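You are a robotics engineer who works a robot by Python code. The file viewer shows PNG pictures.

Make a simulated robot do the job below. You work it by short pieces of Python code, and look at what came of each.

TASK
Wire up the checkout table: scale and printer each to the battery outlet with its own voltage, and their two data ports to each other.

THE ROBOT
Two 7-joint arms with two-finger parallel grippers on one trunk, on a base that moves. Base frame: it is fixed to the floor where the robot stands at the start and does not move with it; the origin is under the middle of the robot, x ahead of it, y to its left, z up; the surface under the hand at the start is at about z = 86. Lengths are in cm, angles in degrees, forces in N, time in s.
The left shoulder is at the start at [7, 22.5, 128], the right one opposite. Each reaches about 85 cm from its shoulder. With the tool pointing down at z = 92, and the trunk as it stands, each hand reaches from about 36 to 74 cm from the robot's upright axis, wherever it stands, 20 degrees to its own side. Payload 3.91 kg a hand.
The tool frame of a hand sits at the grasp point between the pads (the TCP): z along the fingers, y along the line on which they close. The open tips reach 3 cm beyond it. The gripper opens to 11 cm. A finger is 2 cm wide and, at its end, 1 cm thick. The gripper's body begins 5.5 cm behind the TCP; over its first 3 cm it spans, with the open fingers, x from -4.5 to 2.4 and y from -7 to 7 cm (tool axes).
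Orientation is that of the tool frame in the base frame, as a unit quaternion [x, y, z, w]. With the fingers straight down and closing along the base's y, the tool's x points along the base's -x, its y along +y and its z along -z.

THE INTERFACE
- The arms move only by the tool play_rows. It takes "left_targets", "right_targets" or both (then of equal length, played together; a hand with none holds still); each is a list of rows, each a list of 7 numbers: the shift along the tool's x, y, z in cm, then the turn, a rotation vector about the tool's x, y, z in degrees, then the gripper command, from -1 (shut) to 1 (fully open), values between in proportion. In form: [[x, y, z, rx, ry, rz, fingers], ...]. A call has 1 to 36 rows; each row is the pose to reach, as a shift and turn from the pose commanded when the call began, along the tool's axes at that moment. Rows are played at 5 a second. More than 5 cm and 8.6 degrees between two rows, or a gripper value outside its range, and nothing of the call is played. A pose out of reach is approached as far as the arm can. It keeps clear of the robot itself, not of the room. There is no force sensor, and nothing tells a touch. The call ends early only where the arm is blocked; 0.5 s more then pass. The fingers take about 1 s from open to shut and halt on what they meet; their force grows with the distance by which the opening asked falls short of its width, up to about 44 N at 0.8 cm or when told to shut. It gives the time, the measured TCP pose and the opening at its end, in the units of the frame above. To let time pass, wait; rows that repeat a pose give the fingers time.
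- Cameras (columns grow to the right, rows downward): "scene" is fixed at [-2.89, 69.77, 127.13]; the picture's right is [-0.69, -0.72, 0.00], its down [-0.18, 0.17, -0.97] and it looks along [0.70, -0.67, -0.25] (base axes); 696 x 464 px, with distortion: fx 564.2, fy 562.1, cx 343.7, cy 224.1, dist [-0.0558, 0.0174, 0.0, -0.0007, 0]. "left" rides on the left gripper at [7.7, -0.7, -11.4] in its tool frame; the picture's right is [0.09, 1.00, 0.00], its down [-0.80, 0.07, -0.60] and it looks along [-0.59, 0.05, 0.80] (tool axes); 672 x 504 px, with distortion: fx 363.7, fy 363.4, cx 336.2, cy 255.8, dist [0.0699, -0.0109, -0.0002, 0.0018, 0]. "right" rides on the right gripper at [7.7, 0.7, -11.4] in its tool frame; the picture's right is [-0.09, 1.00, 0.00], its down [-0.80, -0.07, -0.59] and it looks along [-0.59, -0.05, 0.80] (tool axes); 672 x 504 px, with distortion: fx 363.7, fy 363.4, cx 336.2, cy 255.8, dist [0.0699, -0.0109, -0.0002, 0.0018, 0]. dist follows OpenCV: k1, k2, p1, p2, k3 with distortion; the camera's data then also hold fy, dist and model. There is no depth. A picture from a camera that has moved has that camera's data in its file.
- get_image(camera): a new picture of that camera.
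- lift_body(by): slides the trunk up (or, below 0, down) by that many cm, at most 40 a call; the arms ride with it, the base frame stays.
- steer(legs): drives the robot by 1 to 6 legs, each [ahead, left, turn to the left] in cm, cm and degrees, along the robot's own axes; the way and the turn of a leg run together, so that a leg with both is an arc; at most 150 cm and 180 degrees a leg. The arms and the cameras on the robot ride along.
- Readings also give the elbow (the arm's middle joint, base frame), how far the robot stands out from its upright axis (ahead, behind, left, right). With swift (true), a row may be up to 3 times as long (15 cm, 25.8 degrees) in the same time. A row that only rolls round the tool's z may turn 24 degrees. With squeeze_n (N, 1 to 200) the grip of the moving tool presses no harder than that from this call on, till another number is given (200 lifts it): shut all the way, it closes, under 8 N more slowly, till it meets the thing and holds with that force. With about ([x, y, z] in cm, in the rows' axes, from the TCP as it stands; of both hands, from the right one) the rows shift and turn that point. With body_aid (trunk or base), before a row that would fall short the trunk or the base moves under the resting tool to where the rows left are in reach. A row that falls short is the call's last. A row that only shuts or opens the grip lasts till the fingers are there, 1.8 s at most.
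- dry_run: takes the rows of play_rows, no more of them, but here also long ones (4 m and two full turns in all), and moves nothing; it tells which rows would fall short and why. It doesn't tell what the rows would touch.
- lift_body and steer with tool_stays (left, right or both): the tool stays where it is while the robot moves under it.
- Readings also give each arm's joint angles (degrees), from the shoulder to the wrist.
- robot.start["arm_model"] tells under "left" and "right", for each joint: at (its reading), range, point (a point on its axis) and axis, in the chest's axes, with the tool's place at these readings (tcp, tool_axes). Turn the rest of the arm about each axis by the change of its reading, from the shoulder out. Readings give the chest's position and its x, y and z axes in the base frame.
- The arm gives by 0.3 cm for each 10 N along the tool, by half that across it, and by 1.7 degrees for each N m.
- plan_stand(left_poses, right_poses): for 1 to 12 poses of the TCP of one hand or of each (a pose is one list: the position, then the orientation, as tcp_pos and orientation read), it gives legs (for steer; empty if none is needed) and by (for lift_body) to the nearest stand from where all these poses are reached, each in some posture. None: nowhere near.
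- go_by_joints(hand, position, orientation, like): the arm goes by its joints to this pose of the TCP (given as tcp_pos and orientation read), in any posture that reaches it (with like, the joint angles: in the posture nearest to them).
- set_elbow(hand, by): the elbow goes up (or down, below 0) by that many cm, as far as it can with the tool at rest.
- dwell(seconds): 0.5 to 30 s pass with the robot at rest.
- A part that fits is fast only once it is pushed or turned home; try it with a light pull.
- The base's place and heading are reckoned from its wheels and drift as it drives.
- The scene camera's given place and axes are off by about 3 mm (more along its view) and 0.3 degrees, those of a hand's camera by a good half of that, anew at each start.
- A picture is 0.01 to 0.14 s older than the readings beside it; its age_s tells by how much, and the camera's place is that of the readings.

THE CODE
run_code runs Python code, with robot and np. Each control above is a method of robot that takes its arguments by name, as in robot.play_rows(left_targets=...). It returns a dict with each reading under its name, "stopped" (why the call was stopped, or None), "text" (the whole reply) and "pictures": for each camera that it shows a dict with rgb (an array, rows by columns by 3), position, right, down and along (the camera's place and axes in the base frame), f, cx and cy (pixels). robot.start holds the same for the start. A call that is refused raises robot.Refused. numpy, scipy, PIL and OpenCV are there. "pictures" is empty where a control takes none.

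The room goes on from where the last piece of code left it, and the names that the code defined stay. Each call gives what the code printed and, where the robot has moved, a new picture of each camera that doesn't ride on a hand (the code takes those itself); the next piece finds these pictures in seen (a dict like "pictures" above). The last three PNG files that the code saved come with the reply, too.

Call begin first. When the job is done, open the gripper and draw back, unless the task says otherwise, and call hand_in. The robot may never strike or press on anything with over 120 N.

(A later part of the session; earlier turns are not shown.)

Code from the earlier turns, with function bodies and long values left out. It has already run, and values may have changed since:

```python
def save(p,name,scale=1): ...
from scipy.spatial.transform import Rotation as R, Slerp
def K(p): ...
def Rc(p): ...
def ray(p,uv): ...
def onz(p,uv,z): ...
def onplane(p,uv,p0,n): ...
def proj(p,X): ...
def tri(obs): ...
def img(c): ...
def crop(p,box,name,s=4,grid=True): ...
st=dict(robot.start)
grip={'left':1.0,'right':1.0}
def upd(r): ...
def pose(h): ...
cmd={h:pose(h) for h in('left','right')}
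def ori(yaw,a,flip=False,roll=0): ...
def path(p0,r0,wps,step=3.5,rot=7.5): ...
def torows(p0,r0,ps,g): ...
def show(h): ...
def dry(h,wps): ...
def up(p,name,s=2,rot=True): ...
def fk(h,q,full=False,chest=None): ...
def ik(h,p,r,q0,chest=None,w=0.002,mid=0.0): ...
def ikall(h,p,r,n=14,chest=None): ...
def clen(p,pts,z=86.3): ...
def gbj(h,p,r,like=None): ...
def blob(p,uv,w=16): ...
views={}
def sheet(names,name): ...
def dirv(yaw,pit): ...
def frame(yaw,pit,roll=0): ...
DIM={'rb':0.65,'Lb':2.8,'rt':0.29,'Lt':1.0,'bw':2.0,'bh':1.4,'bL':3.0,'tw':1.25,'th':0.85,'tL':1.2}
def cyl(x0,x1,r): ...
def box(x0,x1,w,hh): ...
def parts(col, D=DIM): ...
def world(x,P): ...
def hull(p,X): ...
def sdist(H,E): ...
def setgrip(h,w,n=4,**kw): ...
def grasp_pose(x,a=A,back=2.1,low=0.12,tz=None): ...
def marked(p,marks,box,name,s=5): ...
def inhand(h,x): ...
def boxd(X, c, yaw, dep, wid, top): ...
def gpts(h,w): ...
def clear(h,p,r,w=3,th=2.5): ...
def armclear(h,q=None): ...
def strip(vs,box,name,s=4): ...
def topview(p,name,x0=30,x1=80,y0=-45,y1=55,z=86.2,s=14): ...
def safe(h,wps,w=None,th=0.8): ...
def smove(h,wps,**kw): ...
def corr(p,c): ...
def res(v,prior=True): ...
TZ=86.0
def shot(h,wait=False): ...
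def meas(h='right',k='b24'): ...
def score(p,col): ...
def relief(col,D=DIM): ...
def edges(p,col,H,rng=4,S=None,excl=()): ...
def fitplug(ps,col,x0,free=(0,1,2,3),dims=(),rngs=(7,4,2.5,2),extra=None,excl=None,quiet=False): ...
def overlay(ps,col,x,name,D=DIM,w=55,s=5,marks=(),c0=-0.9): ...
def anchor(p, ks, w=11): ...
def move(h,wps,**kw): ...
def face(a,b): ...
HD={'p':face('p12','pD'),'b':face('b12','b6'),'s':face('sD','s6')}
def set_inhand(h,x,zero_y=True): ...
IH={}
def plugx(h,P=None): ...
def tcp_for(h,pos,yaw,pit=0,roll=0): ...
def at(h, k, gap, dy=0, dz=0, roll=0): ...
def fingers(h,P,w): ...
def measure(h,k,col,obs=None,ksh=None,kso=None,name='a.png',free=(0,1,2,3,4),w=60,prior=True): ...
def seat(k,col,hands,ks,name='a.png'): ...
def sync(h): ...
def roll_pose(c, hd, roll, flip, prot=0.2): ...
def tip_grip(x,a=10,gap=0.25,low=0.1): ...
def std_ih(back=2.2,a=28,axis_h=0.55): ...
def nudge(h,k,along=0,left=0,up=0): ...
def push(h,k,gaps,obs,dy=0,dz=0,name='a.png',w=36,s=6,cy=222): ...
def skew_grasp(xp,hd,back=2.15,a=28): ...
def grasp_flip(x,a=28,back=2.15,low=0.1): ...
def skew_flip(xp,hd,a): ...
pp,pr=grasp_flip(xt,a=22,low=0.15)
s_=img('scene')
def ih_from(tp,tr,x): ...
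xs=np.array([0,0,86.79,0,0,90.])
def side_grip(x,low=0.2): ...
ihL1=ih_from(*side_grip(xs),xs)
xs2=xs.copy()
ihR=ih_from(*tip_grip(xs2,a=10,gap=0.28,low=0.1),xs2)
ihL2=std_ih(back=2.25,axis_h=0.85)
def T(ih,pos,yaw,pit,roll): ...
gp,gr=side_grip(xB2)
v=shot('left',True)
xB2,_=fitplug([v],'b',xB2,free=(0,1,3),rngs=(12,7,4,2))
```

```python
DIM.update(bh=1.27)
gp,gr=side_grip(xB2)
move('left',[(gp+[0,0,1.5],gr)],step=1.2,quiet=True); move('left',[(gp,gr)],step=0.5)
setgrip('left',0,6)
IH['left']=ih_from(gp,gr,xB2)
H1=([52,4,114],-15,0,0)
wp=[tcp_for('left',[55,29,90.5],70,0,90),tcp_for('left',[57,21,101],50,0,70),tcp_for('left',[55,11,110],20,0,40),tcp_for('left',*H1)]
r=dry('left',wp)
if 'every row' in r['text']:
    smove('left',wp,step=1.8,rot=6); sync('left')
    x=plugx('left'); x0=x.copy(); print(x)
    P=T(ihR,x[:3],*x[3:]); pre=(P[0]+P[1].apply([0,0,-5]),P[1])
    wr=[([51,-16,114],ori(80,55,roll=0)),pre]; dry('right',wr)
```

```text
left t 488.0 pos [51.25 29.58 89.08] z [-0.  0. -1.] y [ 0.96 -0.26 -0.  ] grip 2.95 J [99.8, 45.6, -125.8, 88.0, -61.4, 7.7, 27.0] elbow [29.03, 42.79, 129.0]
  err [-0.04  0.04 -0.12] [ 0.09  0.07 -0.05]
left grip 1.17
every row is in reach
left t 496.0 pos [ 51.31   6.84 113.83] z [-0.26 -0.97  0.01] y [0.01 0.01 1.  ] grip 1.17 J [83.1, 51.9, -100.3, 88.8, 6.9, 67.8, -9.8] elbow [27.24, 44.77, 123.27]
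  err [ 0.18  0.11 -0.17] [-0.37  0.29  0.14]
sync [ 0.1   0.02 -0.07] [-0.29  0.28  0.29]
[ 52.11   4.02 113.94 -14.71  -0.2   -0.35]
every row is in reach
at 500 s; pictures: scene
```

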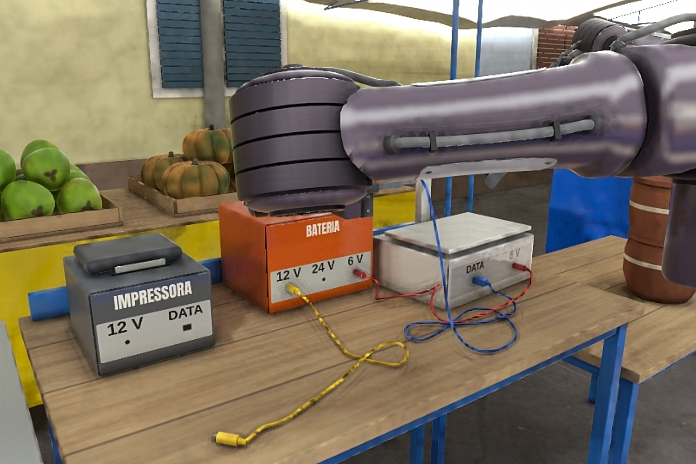

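```python
pre2=(P[0]+P[1].apply([0,0,-10]),P[1])
wr=[([51,-16,114],ori(80,55)),pre2,pre]
grip['right']=2.6/11*2-1
r=dry('right',wr)
if 'every row' in r['text']:
    smove('right',wr,step=2,rot=6); sync('right')
    vr=shot('right',True); vl=shot('left')
    overlay([vr,vl],'b',x,'a.png',w=75,c0=0)
```

```text
every row is in reach
right t 506.8 pos [ 52.79  -3.71 114.01] z [ 0.08  1.   -0.  ] y [-0.01 -0.   -1.  ] grip 2.65 J [90.4, 55.1, -110.7, 101.1, 17.0, 39.9, -4.5] elbow [25.68, -45.85, 124.83]
  err [-0.02  0.06  0.03] [0.23 0.21 0.01]
sync [-0.03  0.09 -0.04] [0.23 0.21 0.01]
at 511 s; pictures: scene, a.png
```

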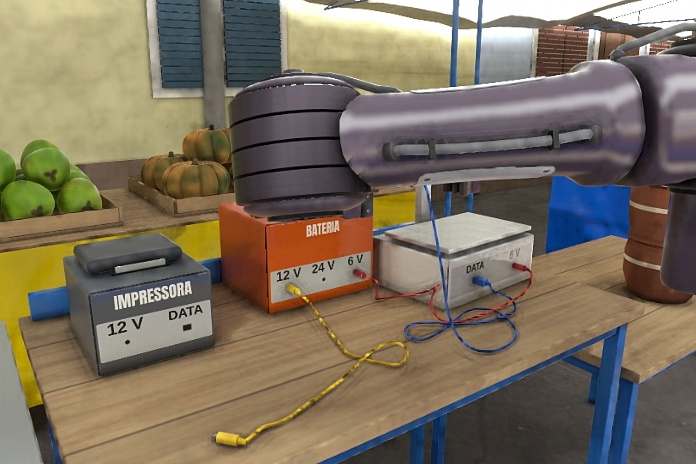

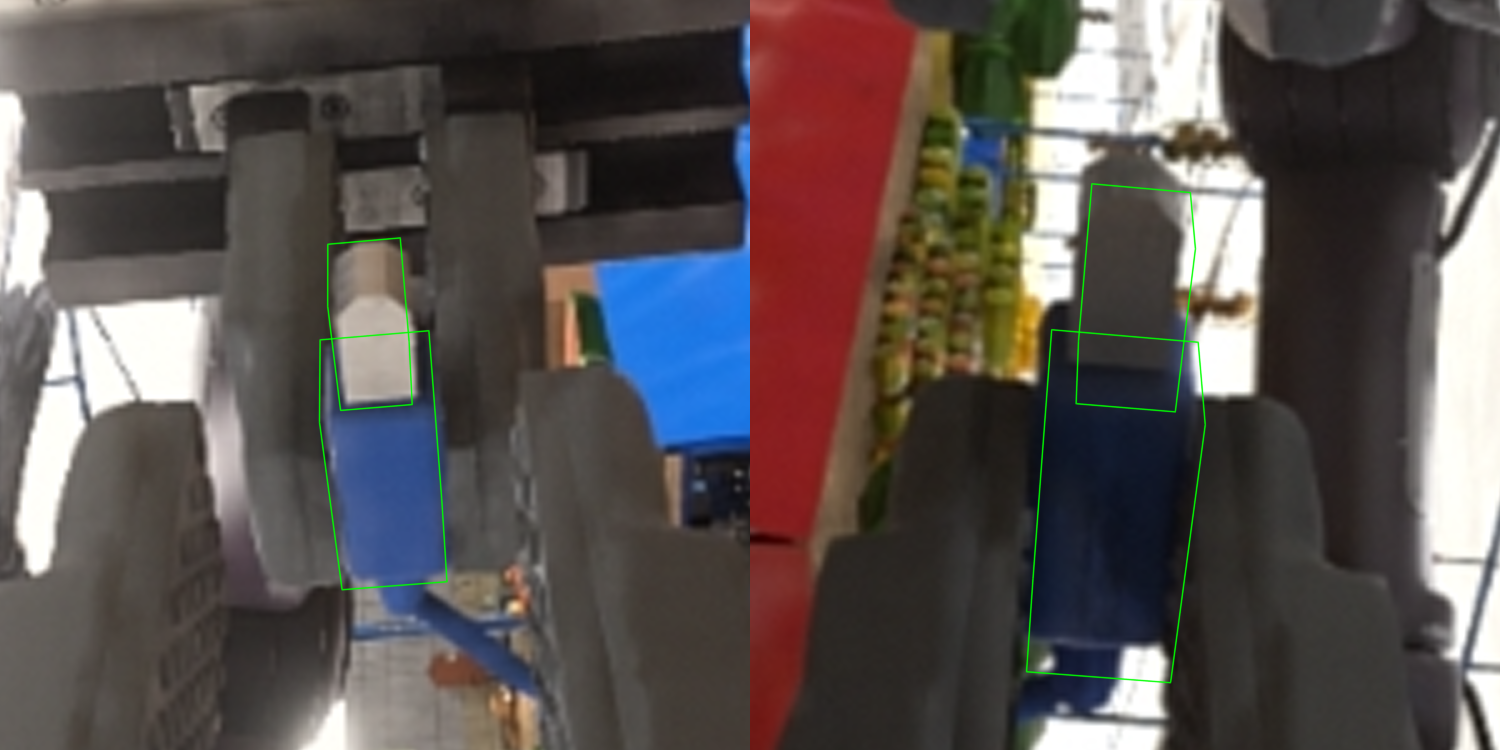

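```python
x=x0.copy(); x[:3]+=0.17*dirv(x0[3],0)-0.22*dirv(x0[3]+90,0)+[0,0,-0.03]
P=T(ihR,x[:3],*x[3:])
move('right',[(P[0]+P[1].apply([0,0,-2]),P[1])],step=1,quiet=True); move('right',[P],step=0.5)
vr=shot('right',True); vl=shot('left')
overlay([vr,vl],'b',x,'a.png',w=70,c0=0)
```

```text
right t 513.5 pos [ 53.29   0.98 114.08] z [ 0.08  1.   -0.  ] y [-0. -0. -1.] grip 2.65 J [89.1, 48.5, -108.5, 99.5, 15.9, 34.8, -4.9] elbow [28.23, -43.83, 124.34]
  err [-0.04  0.03  0.16] [ 0.05 -0.19 -0.07]
at 514 s; pictures: scene, a.png
```

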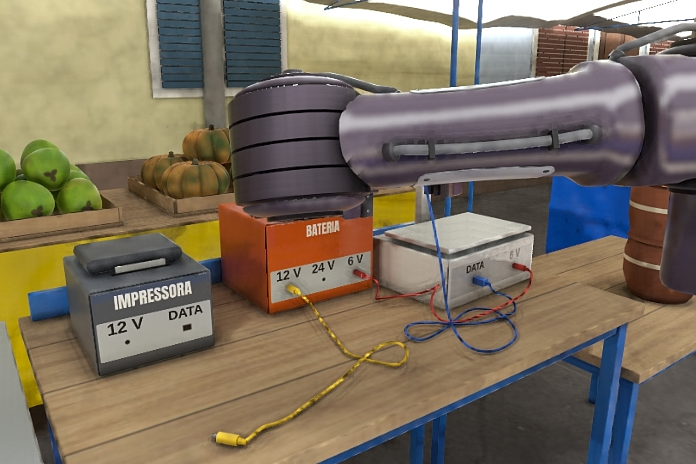

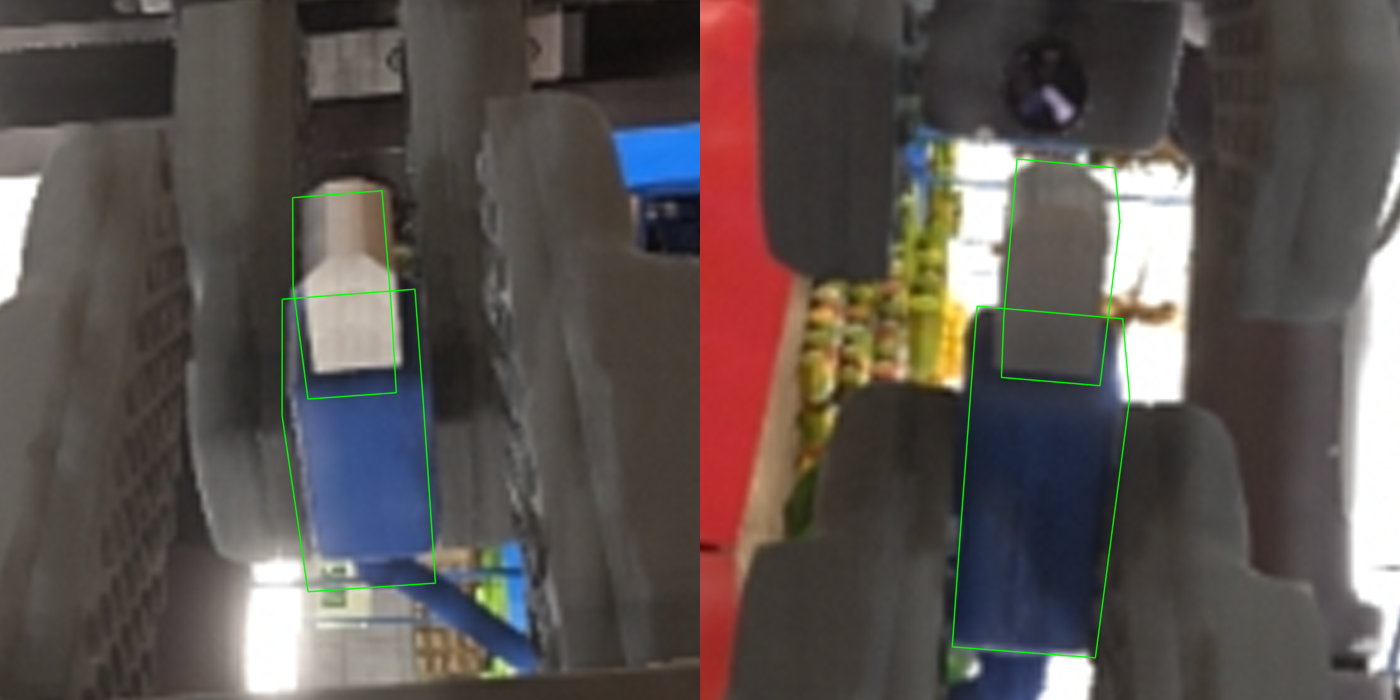

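```python
x[:3]+=0.14*dirv(x0[3],0)+0.2*dirv(x0[3]+90,0)+[0,0,0.05]
P=T(ihR,x[:3],*x[3:]); move('right',[P],step=0.3)
v1=shot('right',True)
setgrip('right',0,6,squeeze_n=35)
v2=shot('right'); print(st['right_grip_width'])
assert 0.6<st['right_grip_width']<0.85
setgrip('left',3.0,4,squeeze_n=200)
p,r=cmd['left']; move('left',[(p+r.apply([0,0,-7]),r)],step=1.2,quiet=True)
v3=shot('right',True); strip([v1,v2,v3],(270,160,400,300),'a.png')
IH['right']=ihR
```

```text
right t 514.5 pos [ 53.39   1.16 114.17] z [ 0.08  1.   -0.  ] y [-0. -0. -1.] grip 2.65 J [89.0, 48.1, -108.4, 99.1, 15.9, 34.8, -4.8] elbow [28.5, -43.45, 124.14]
  err [-0.12  0.05  0.2 ] [ 0.05 -0.19 -0.07]
right grip 0.71
0.71
left grip 2.96
at 521 s; pictures: scene, a.png
```

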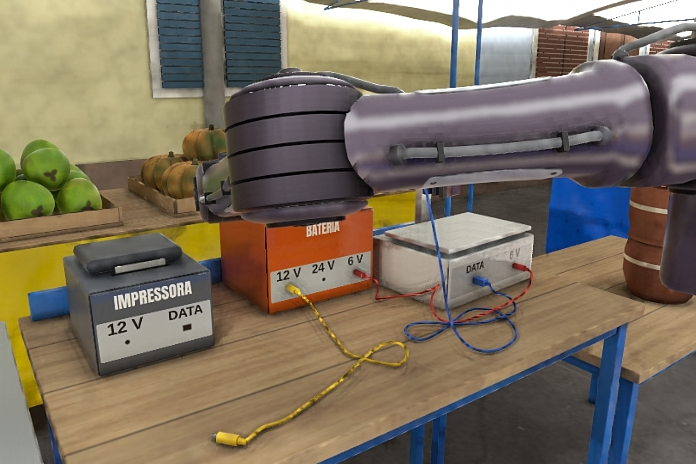

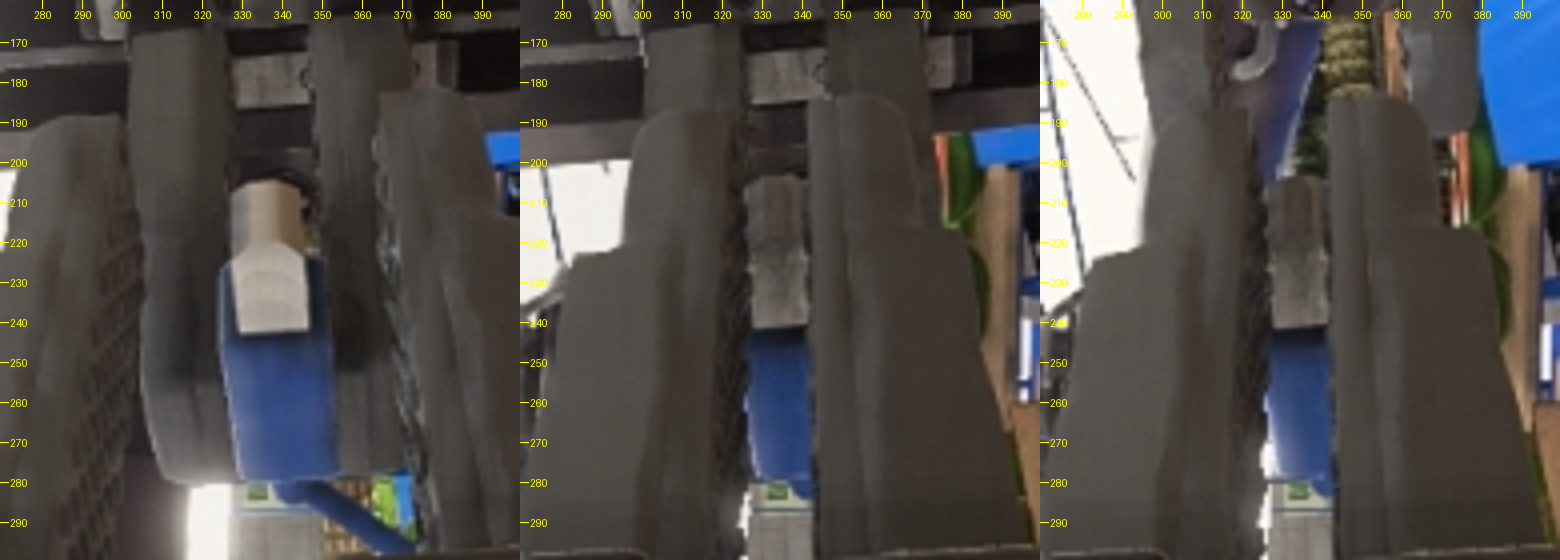

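```python
H2=([52,4,114],-25,0,-45)
Pr=tcp_for('right',*H2)
P=T(ihL2,*H2); pre=(P[0]+P[1].apply([0,0,-5]),P[1]); pre2=(P[0]+P[1].apply([0,0,-9]),P[1])
wl=[([51,16,118],ori(-95,65)),pre2,pre]
r1=dry('right',[Pr]); r2=dry('left',wl)
if 'every row' in r1['text'] and 'every row' in r2['text']:
    grip['left']=3.4/11*2-1
    smove('left',wl[:1],step=2,rot=7,quiet=True)
    smove('right',[Pr],step=1.5,rot=5); sync('right')
    smove('left',wl[1:],step=2,rot=7); sync('left')
    x=plugx('right'); x0=x.copy(); print(x)
    vl=shot('left',True); vr=shot('right')
    overlay([vl,vr],'b',x,'a.png',w=75)
```

```text
every row is in reach
every row is in reach
right t 527.2 pos [ 52.94   1.79 115.76] z [ 0.14  0.7  -0.7 ] y [-0.29 -0.65 -0.71] grip 0.71 J [119.3, 37.3, -113.4, 102.5, -30.3, 26.2, 13.9] elbow [28.98, -39.28, 137.59]
  err [0.05 0.11 0.04] [-0.27 -0.39  0.41]
sync [-0.    0.01  0.12] [-0.11 -0.25  0.22]
left t 535.0 pos [ 49.25  10.52 118.7 ] z [ 0.15 -0.76 -0.63] y [ 0.3   0.64 -0.7 ] grip 3.38 J [96.0, 63.0, -77.9, 111.3, -55.5, 29.6, 141.3] elbow [22.28, 48.39, 127.97]
  err [-0.1   0.07 -0.03] [ 0.34  0.18 -0.59]
sync [-0.02  0.04  0.02] [ 0.34  0.18 -0.59]
[ 51.99   4.   114.11 -24.78   0.27 -45.  ]
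at 540 s; pictures: scene, a.png
```

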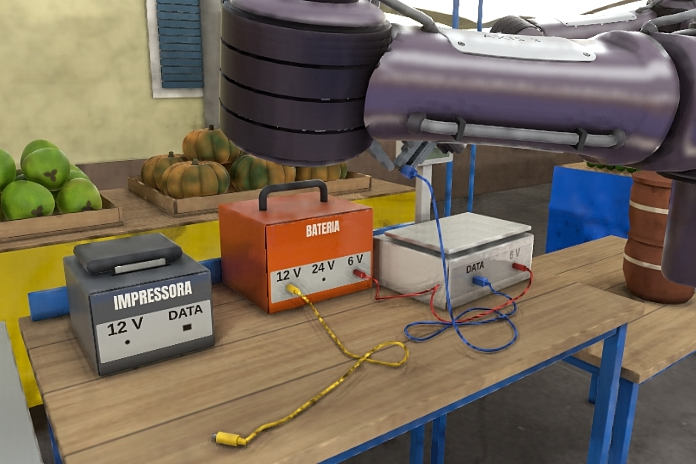

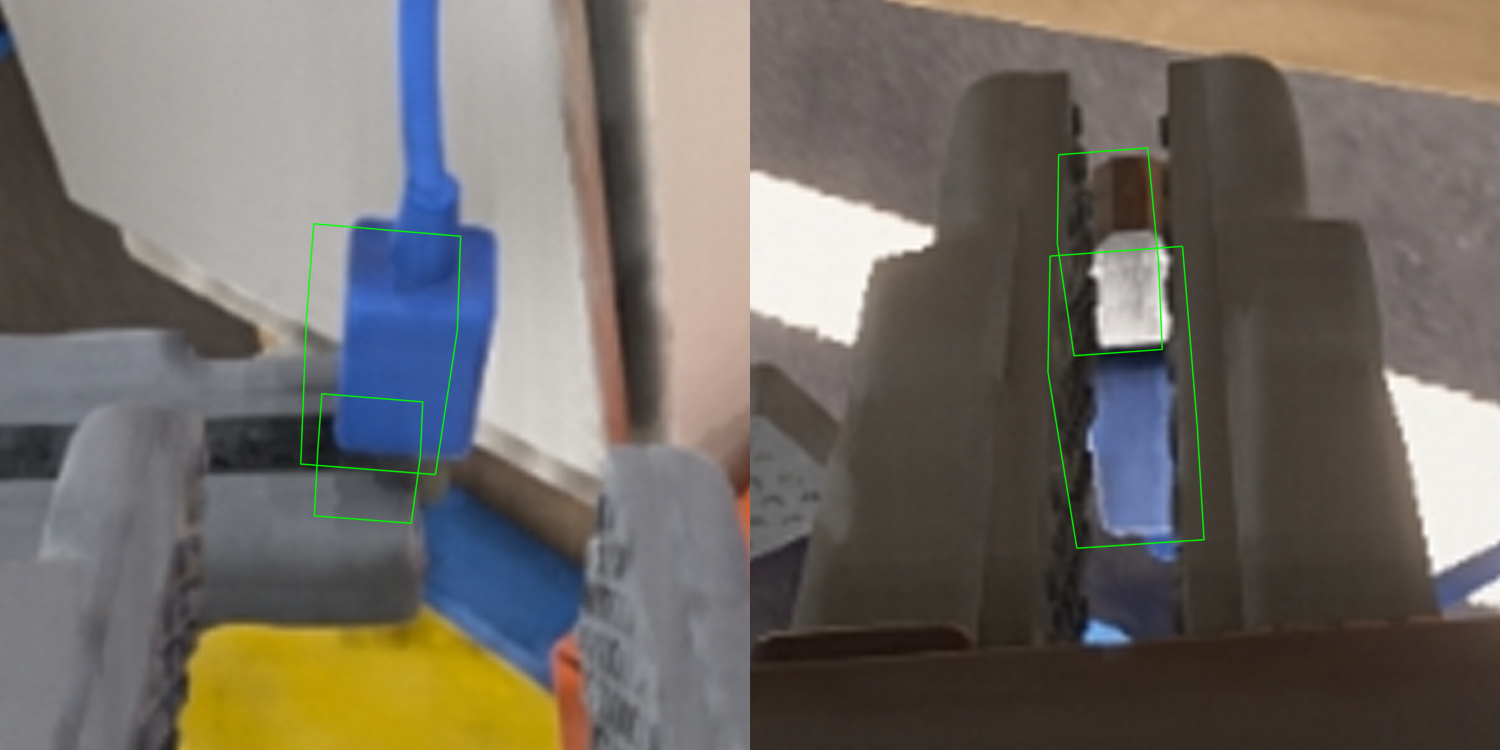

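```python
F=frame(*x0[3:6])
pr=lambda y:((y[:3]-x0[:3])@F)/np.array([0.015,0.5,0.1])
x,_=fitplug([vl],'b',x0,free=(0,1,2),extra=pr,rngs=(10,6,3,2)); print((x[:3]-x0[:3])@F)
P=T(ihL2,x[:3],*x[3:])
move('left',[(P[0]+P[1].apply([0,0,-2]),P[1])],step=1,quiet=True); move('left',[P],step=0.5)
vb=shot('left',True); vr=shot('right')
overlay([vl,vb,vr],'b',x,'a.png',w=60)
```

```text
fit [ 52.03   4.08 113.68 -24.78   0.27 -45.  ] {} n [83] med 0.22
[ 0.    0.37 -0.24]
left t 542.1 pos [ 50.08   6.58 115.25] z [ 0.17 -0.77 -0.62] y [ 0.3   0.64 -0.71] grip 3.38 J [90.8, 58.5, -79.8, 111.8, -49.4, 21.6, 142.1] elbow [24.45, 47.02, 127.11]
  err [-0.1  -0.12 -0.02] [-0.3  -0.22  0.13]
at 543 s; pictures: scene, a.png
```

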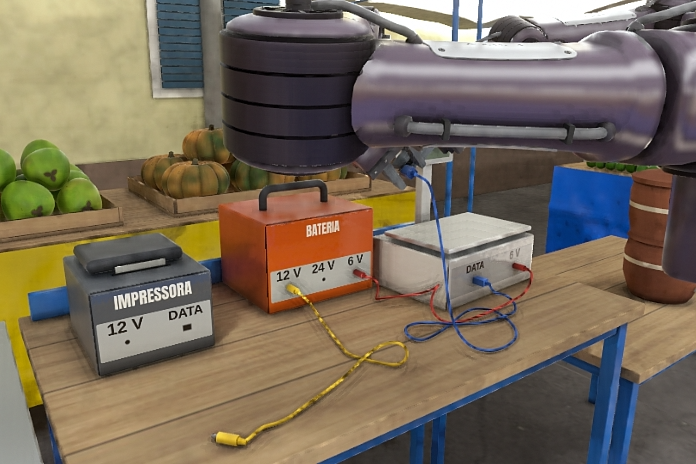

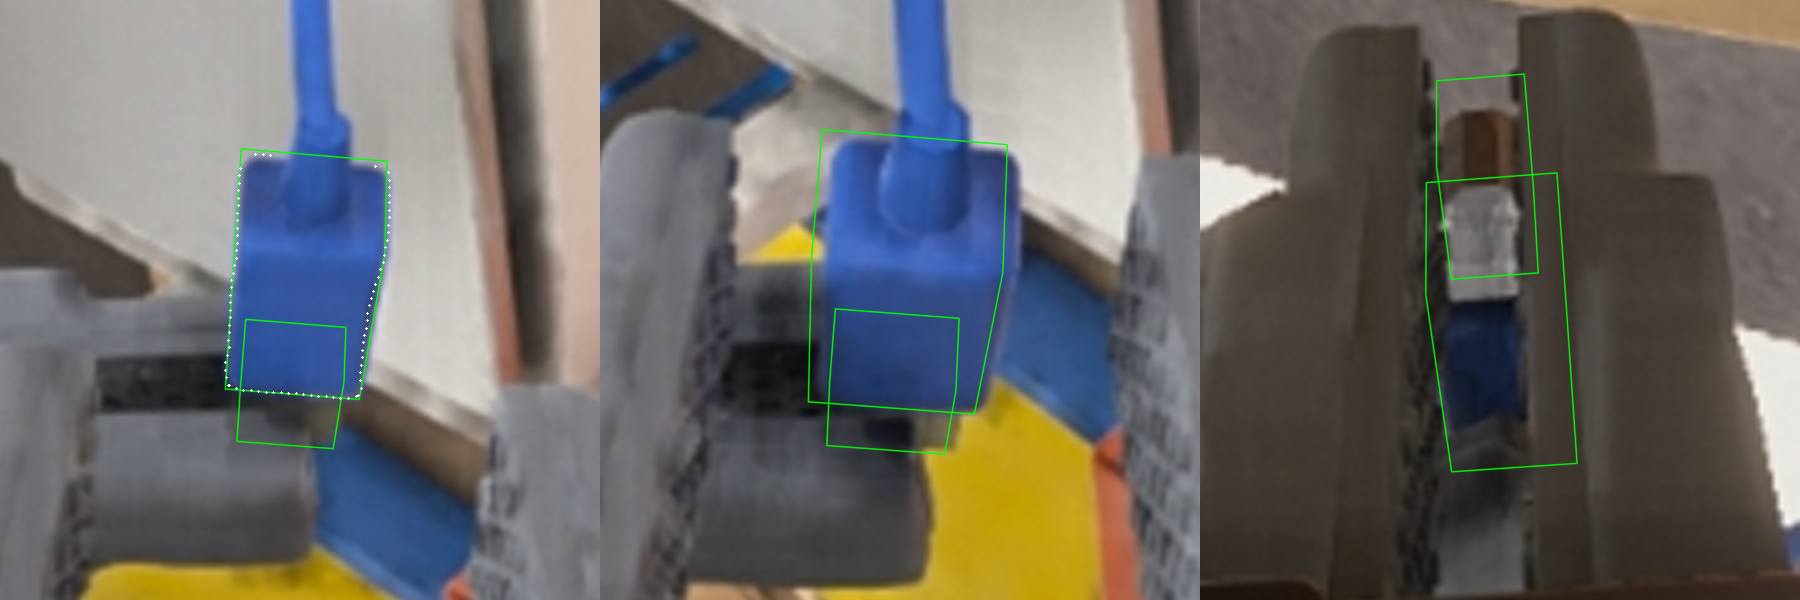

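```python
x[:3]-=0.35*F[:,0]
P=T(ihL2,x[:3],*x[3:]); move('left',[P],step=0.3)
vb2=shot('left',True); vr2=shot('right')
strip([vb,vb2,vr,vr2],(285,160,385,290),'a.png')
```

```text
left t 543.5 pos [ 49.84   6.81 115.33] z [ 0.17 -0.77 -0.62] y [ 0.3   0.64 -0.71] grip 3.38 J [90.6, 59.1, -79.6, 112.5, -49.3, 21.6, 142.3] elbow [24.07, 47.51, 126.72]
  err [-0.02 -0.04  0.06] [-0.39 -0.35  0.06]
at 544 s; pictures: scene, a.png
```

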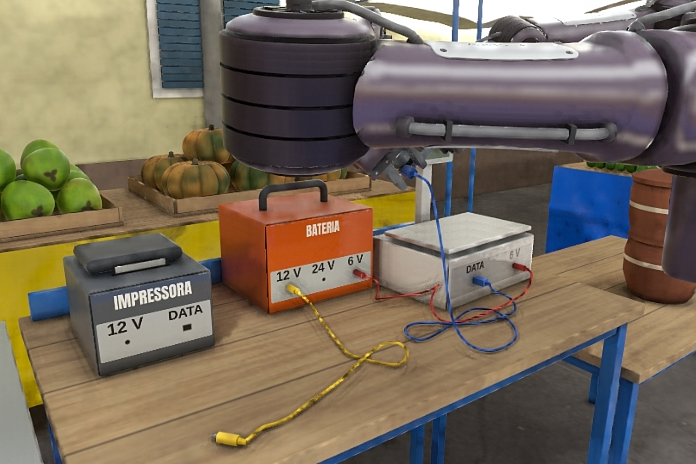

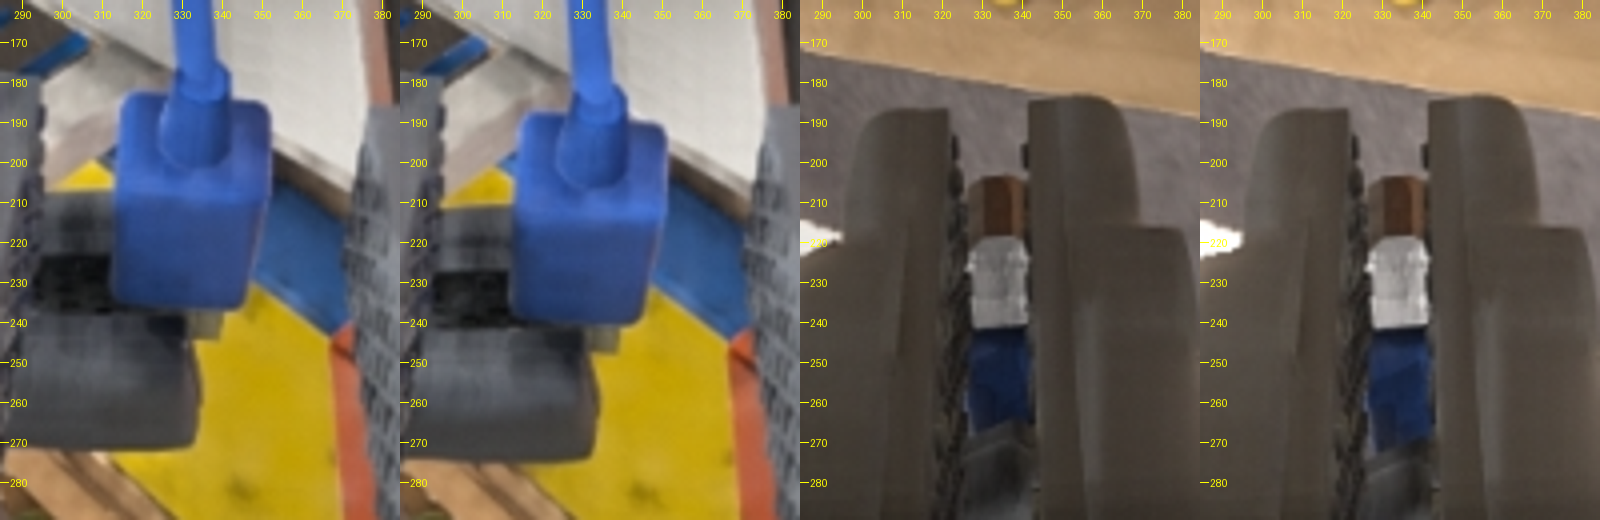

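```python
setgrip('left',0,6,squeeze_n=200)
assert 1.35<st['left_grip_width']<1.6
setgrip('right',3.0,4,squeeze_n=200)
p,r=cmd['right']; move('right',[(p+r.apply([0,0,-4]),r)],step=1.0,quiet=True)
grip['right']=8/11*2-1
move('right',[(p+r.apply([-1,0,-6]),r)],step=1.0,quiet=True); upd(robot.dwell(seconds=0.6))
IH['left']=std_ih(back=2.3,axis_h=1.1)
vl=shot('left',True); vr=shot('right'); x=plugx('left')
overlay([vl,vr],'b',x,'a.png',w=55,s=7,c0=-0.5)
```

```text
left grip 1.45
right grip 2.99
at 551 s; pictures: scene, a.png
```

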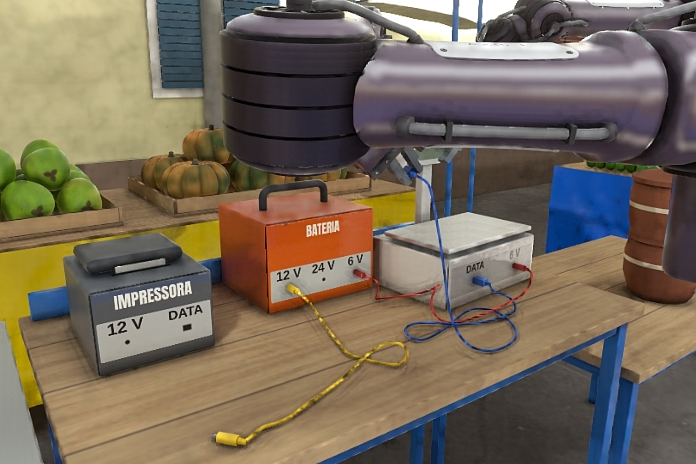

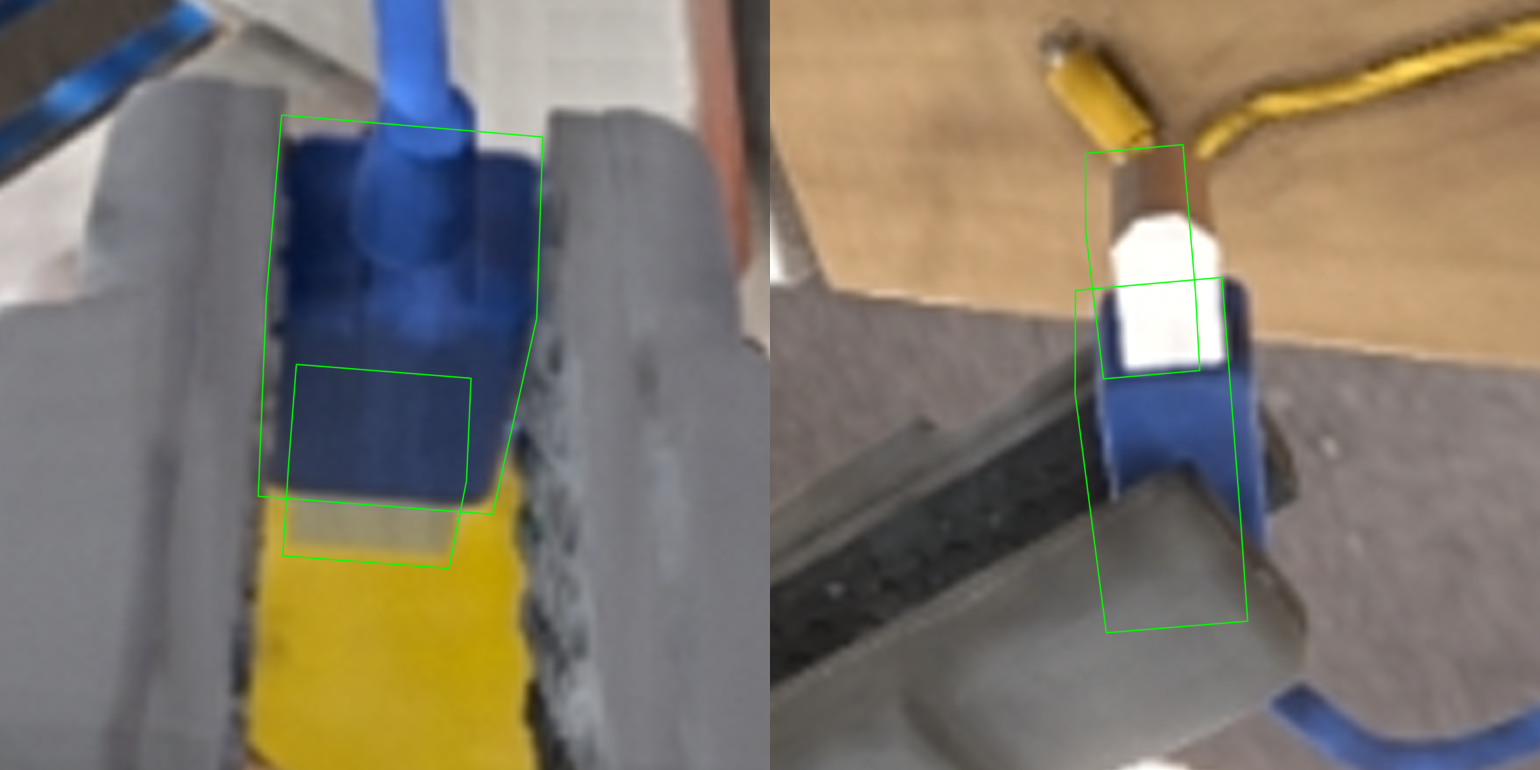

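```python
smove('right',[([53,-14,118],ori(85,45))],step=2.5,quiet=True)
wp=[tcp_for('left',[55,12,108],-18,0,-25),tcp_for('left',[59,22,101],-12,0,-5),tcp_for('left',[63,30,95],-9,0,0),at('left','pD',3.4)]
r=dry('left',wp)
if 'every row' in r['text']: smove('left',wp[:3],step=1.4,rot=5)
s_=img('scene'); crop(s_,(230,240,560,420),'a.png',4)
```

```text
every row is in reach
left t 559.2 pos [60.2  30.41 97.06] z [ 0.47 -0.08 -0.88] y [ 0.16  0.99 -0.01] grip 1.47 J [90.4, 60.3, -100.5, 93.8, -53.4, -11.7, 111.6] elbow [23.86, 47.52, 126.12]
  err [-0.01 -0.03  0.04] [-0.38 -0.18  0.04]
at 559 s; pictures: scene, a.png
```

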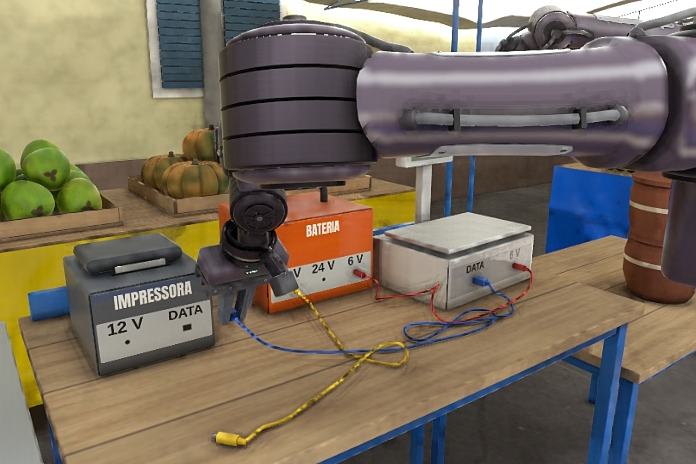

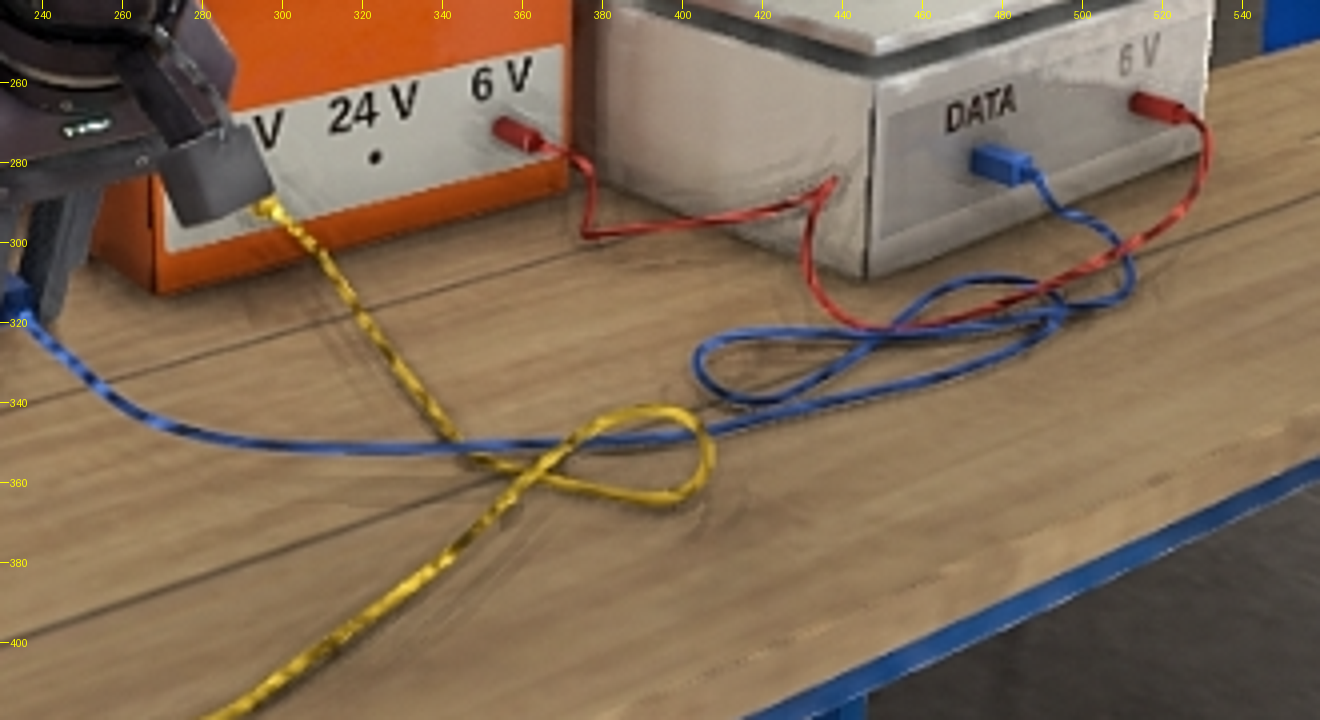

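```python
smove('left',wp[3:],step=1.2)
for PR in[(np.array([63.5,18,98.]),ori(68,52)),(np.array([62.5,15,98.5]),ori(68,52)),(np.array([62,12,99.]),ori(68,52))]:
    wr=[([57,-3,108],ori(75,50)),PR]; print(clear('right',*PR,w=8),ik('right',*PR,st['right_joint angles'],mid=0.1))
    r=dry('right',wr)
    if 'every row' in r['text']: break
if 'every row' in r['text']:
    smove('right',wr,step=2.5,rot=6); print(armclear('right'))
    x,e=measure('left','pD','b','right',free=(0,1,2,3,4,5))
```

```text
left t 560.8 pos [64.9  33.32 92.54] z [ 0.47 -0.07 -0.88] y [0.15 0.99 0.  ] grip 1.47 J [85.1, 53.4, -101.5, 77.5, -46.6, -7.3, 104.1] elbow [26.4, 45.42, 123.99]
  err [ 0.13 -0.01  0.02] [ 0.11 -0.33  0.3 ]
{} (array([  82.01,    2.66, -101.37,   56.43,  -24.63,   10.35,   81.35]), np.float64(0.00114191677457263), np.float64(25.659907235432215))
every row is in reach
right t 564.7 pos [63.27 18.09 97.93] z [ 0.29  0.73 -0.62] y [-0.93  0.37  0.  ] grip 7.99 J [83.9, 3.2, -105.8, 58.7, -21.2, 10.6, 85.3] elbow [36.82, -22.24, 122.66]
  err [-0.23  0.09 -0.07] [-0.28  0.17  0.01]
{'printer': 23.2, 'lid': 25.4, 'battery': 10.4, 'handle': 15.4, 'scale': 10.7, 'pole': 21.6}
anchor [('pD', array([-1.05, -1.25]))]
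anchor [('pD', array([0.87, 0.06]))]
fit [67.78 32.9  90.46 -8.2  -2.07 -0.04] {} n [52, 13] med 0.27
tip along,left,up [-1.83  0.06 -0.09] yaw err 0.7 pitch -2.1 roll -0.0
at 565 s; pictures: scene, a.png
```

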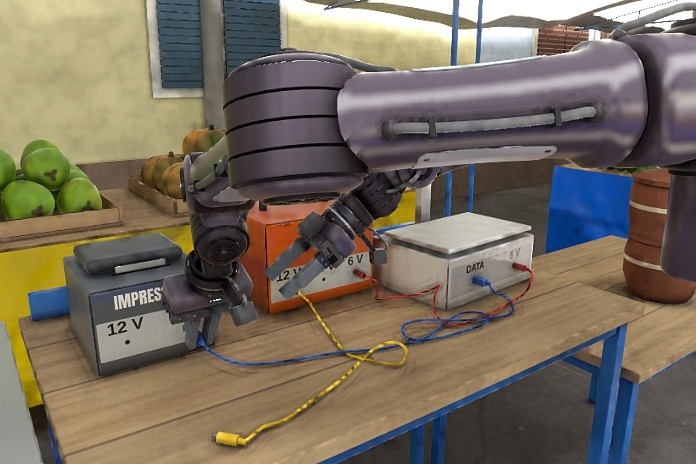

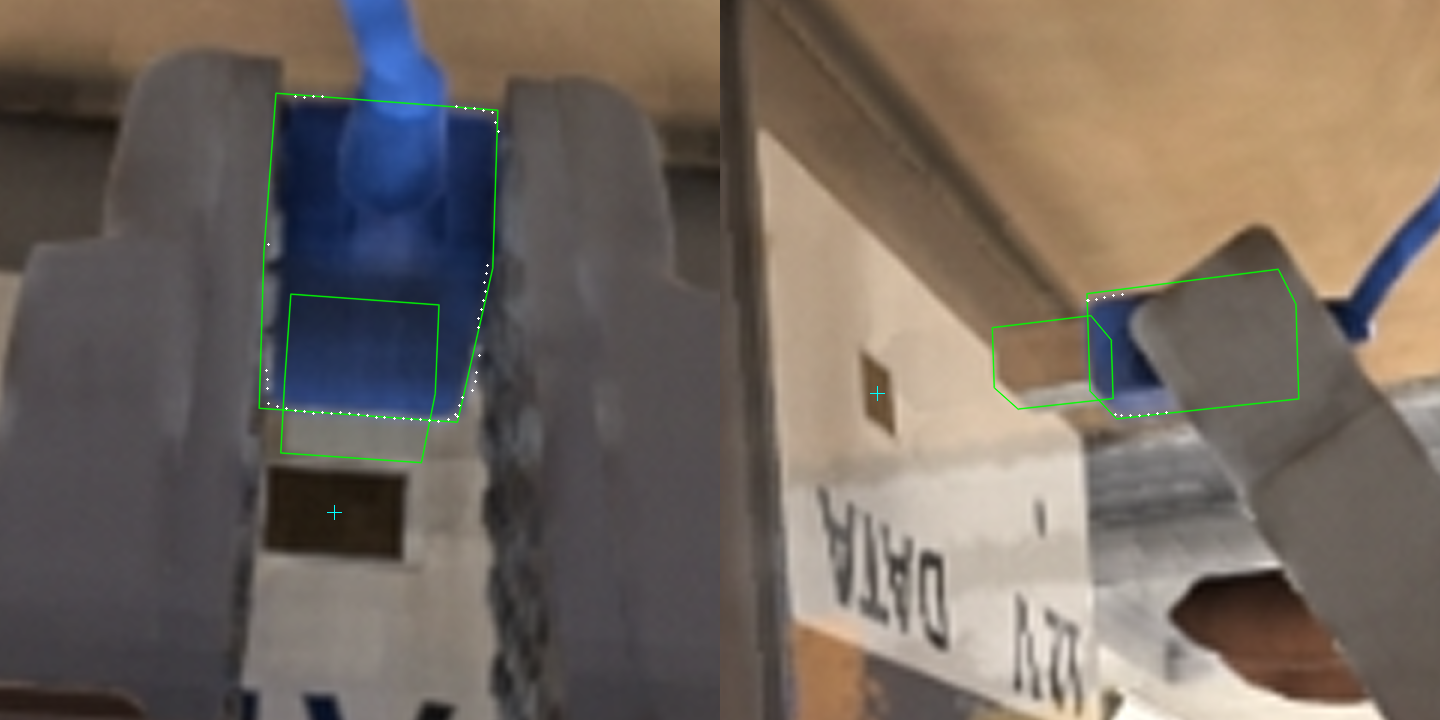

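```python
x[3]=HD['p']+0.2; x[4]=-0.7; x[5]=0
set_inhand('left',x,zero_y=False)
move('left',[at('left','pD',1.35+0.9)],step=0.4)
vh=shot('left',True); vo=anchor(shot('right'),['pD'])
x=plugx('left')
c=proj(vo,x[:3]).round(); print(c)
marks=list(world(x,parts('b')[1]))+list(world(x,box(0,0,1.57,1.27)))
marked(vo,marks,(c[0]-45,c[1]-25,c[0]+45,c[1]+25),'a.png',14)
crop(vh,(300,200,365,265),'b.png',14)
```

```text
in hand [-1.73  0.04  3.25] tilt 28.7
left t 566.3 pos [65.67 33.26 92.42] z [ 0.48 -0.08 -0.88] y [ 0.16  0.99 -0.  ] grip 1.47 J [83.9, 52.1, -101.0, 75.2, -45.5, -6.8, 102.9] elbow [26.69, 45.2, 123.95]
  err [ 0.01  0.09 -0.1 ] [-0.18 -0.08  0.06]
anchor [('pD', array([ 0.76, -0.2 ]))]
[346. 163.]
at 567 s; pictures: scene, a.png, b.png
```

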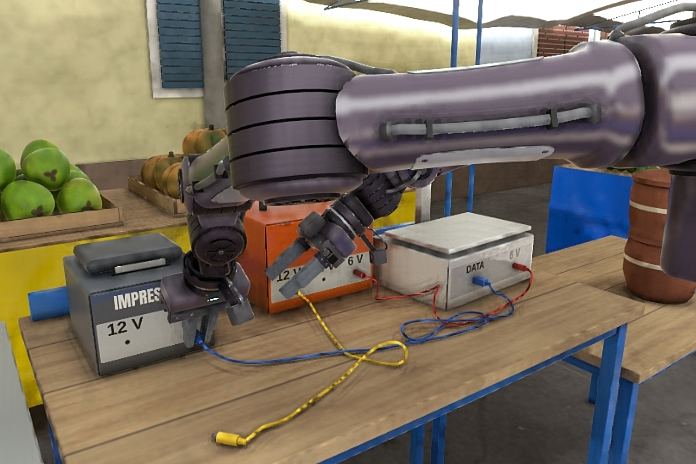

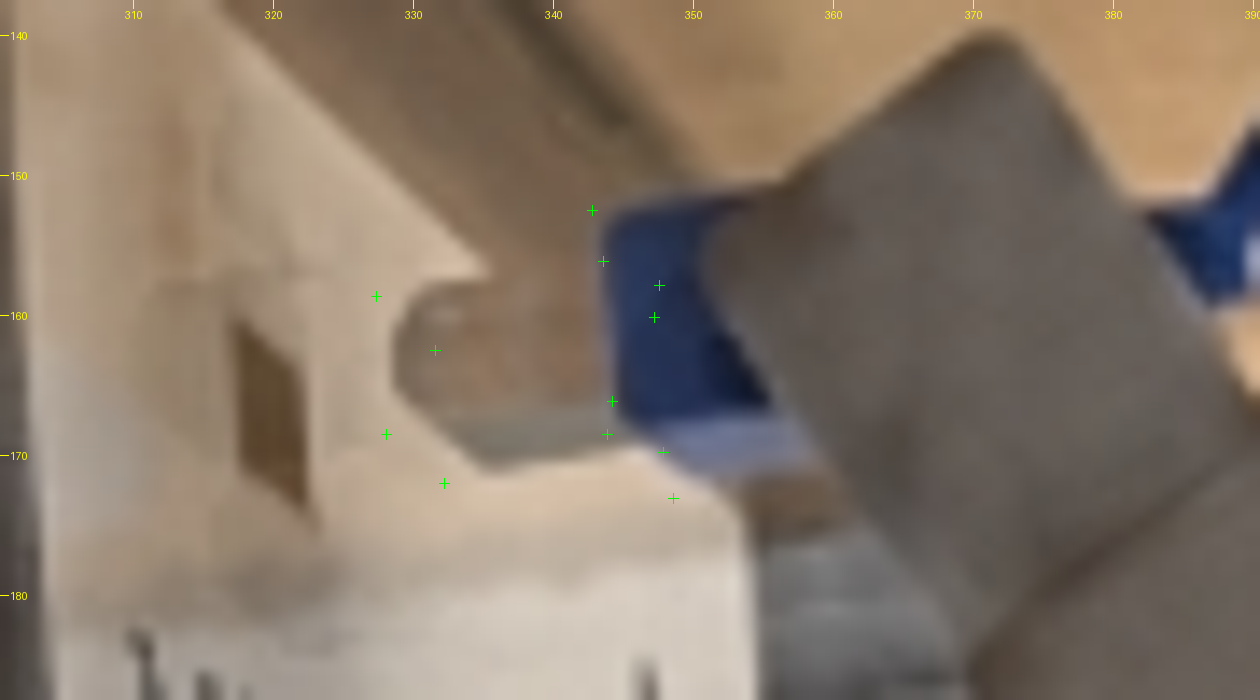

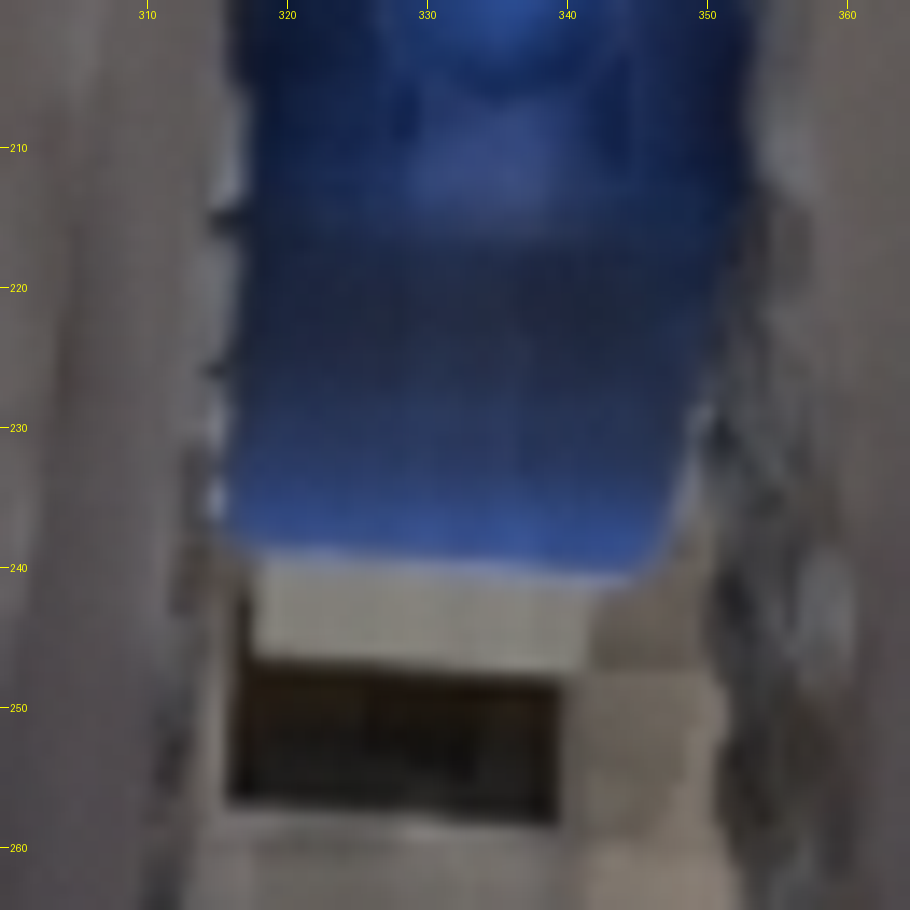

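```python
nudge('left','pD',-0.05,0.05,-0.06)
push('left','pD',[1.5,1.1,0.7,0.3],'right')
```

```text
gap 1.5 lag along,left,up [-0.14  0.    0.07] rot [-0.16 -0.11 -0.06] grip 1.47
gap 1.1 lag along,left,up [-0.02  0.13 -0.02] rot [-0.16  0.14  0.05] grip 1.47
gap 0.7 lag along,left,up [-0.01 -0.05 -0.03] rot [0.05 0.37 0.23] grip 1.47
gap 0.3 lag along,left,up [-0.4   0.07  0.08] rot [0.09 0.48 0.11] grip 1.47
at 574 s; pictures: scene, a.png
```

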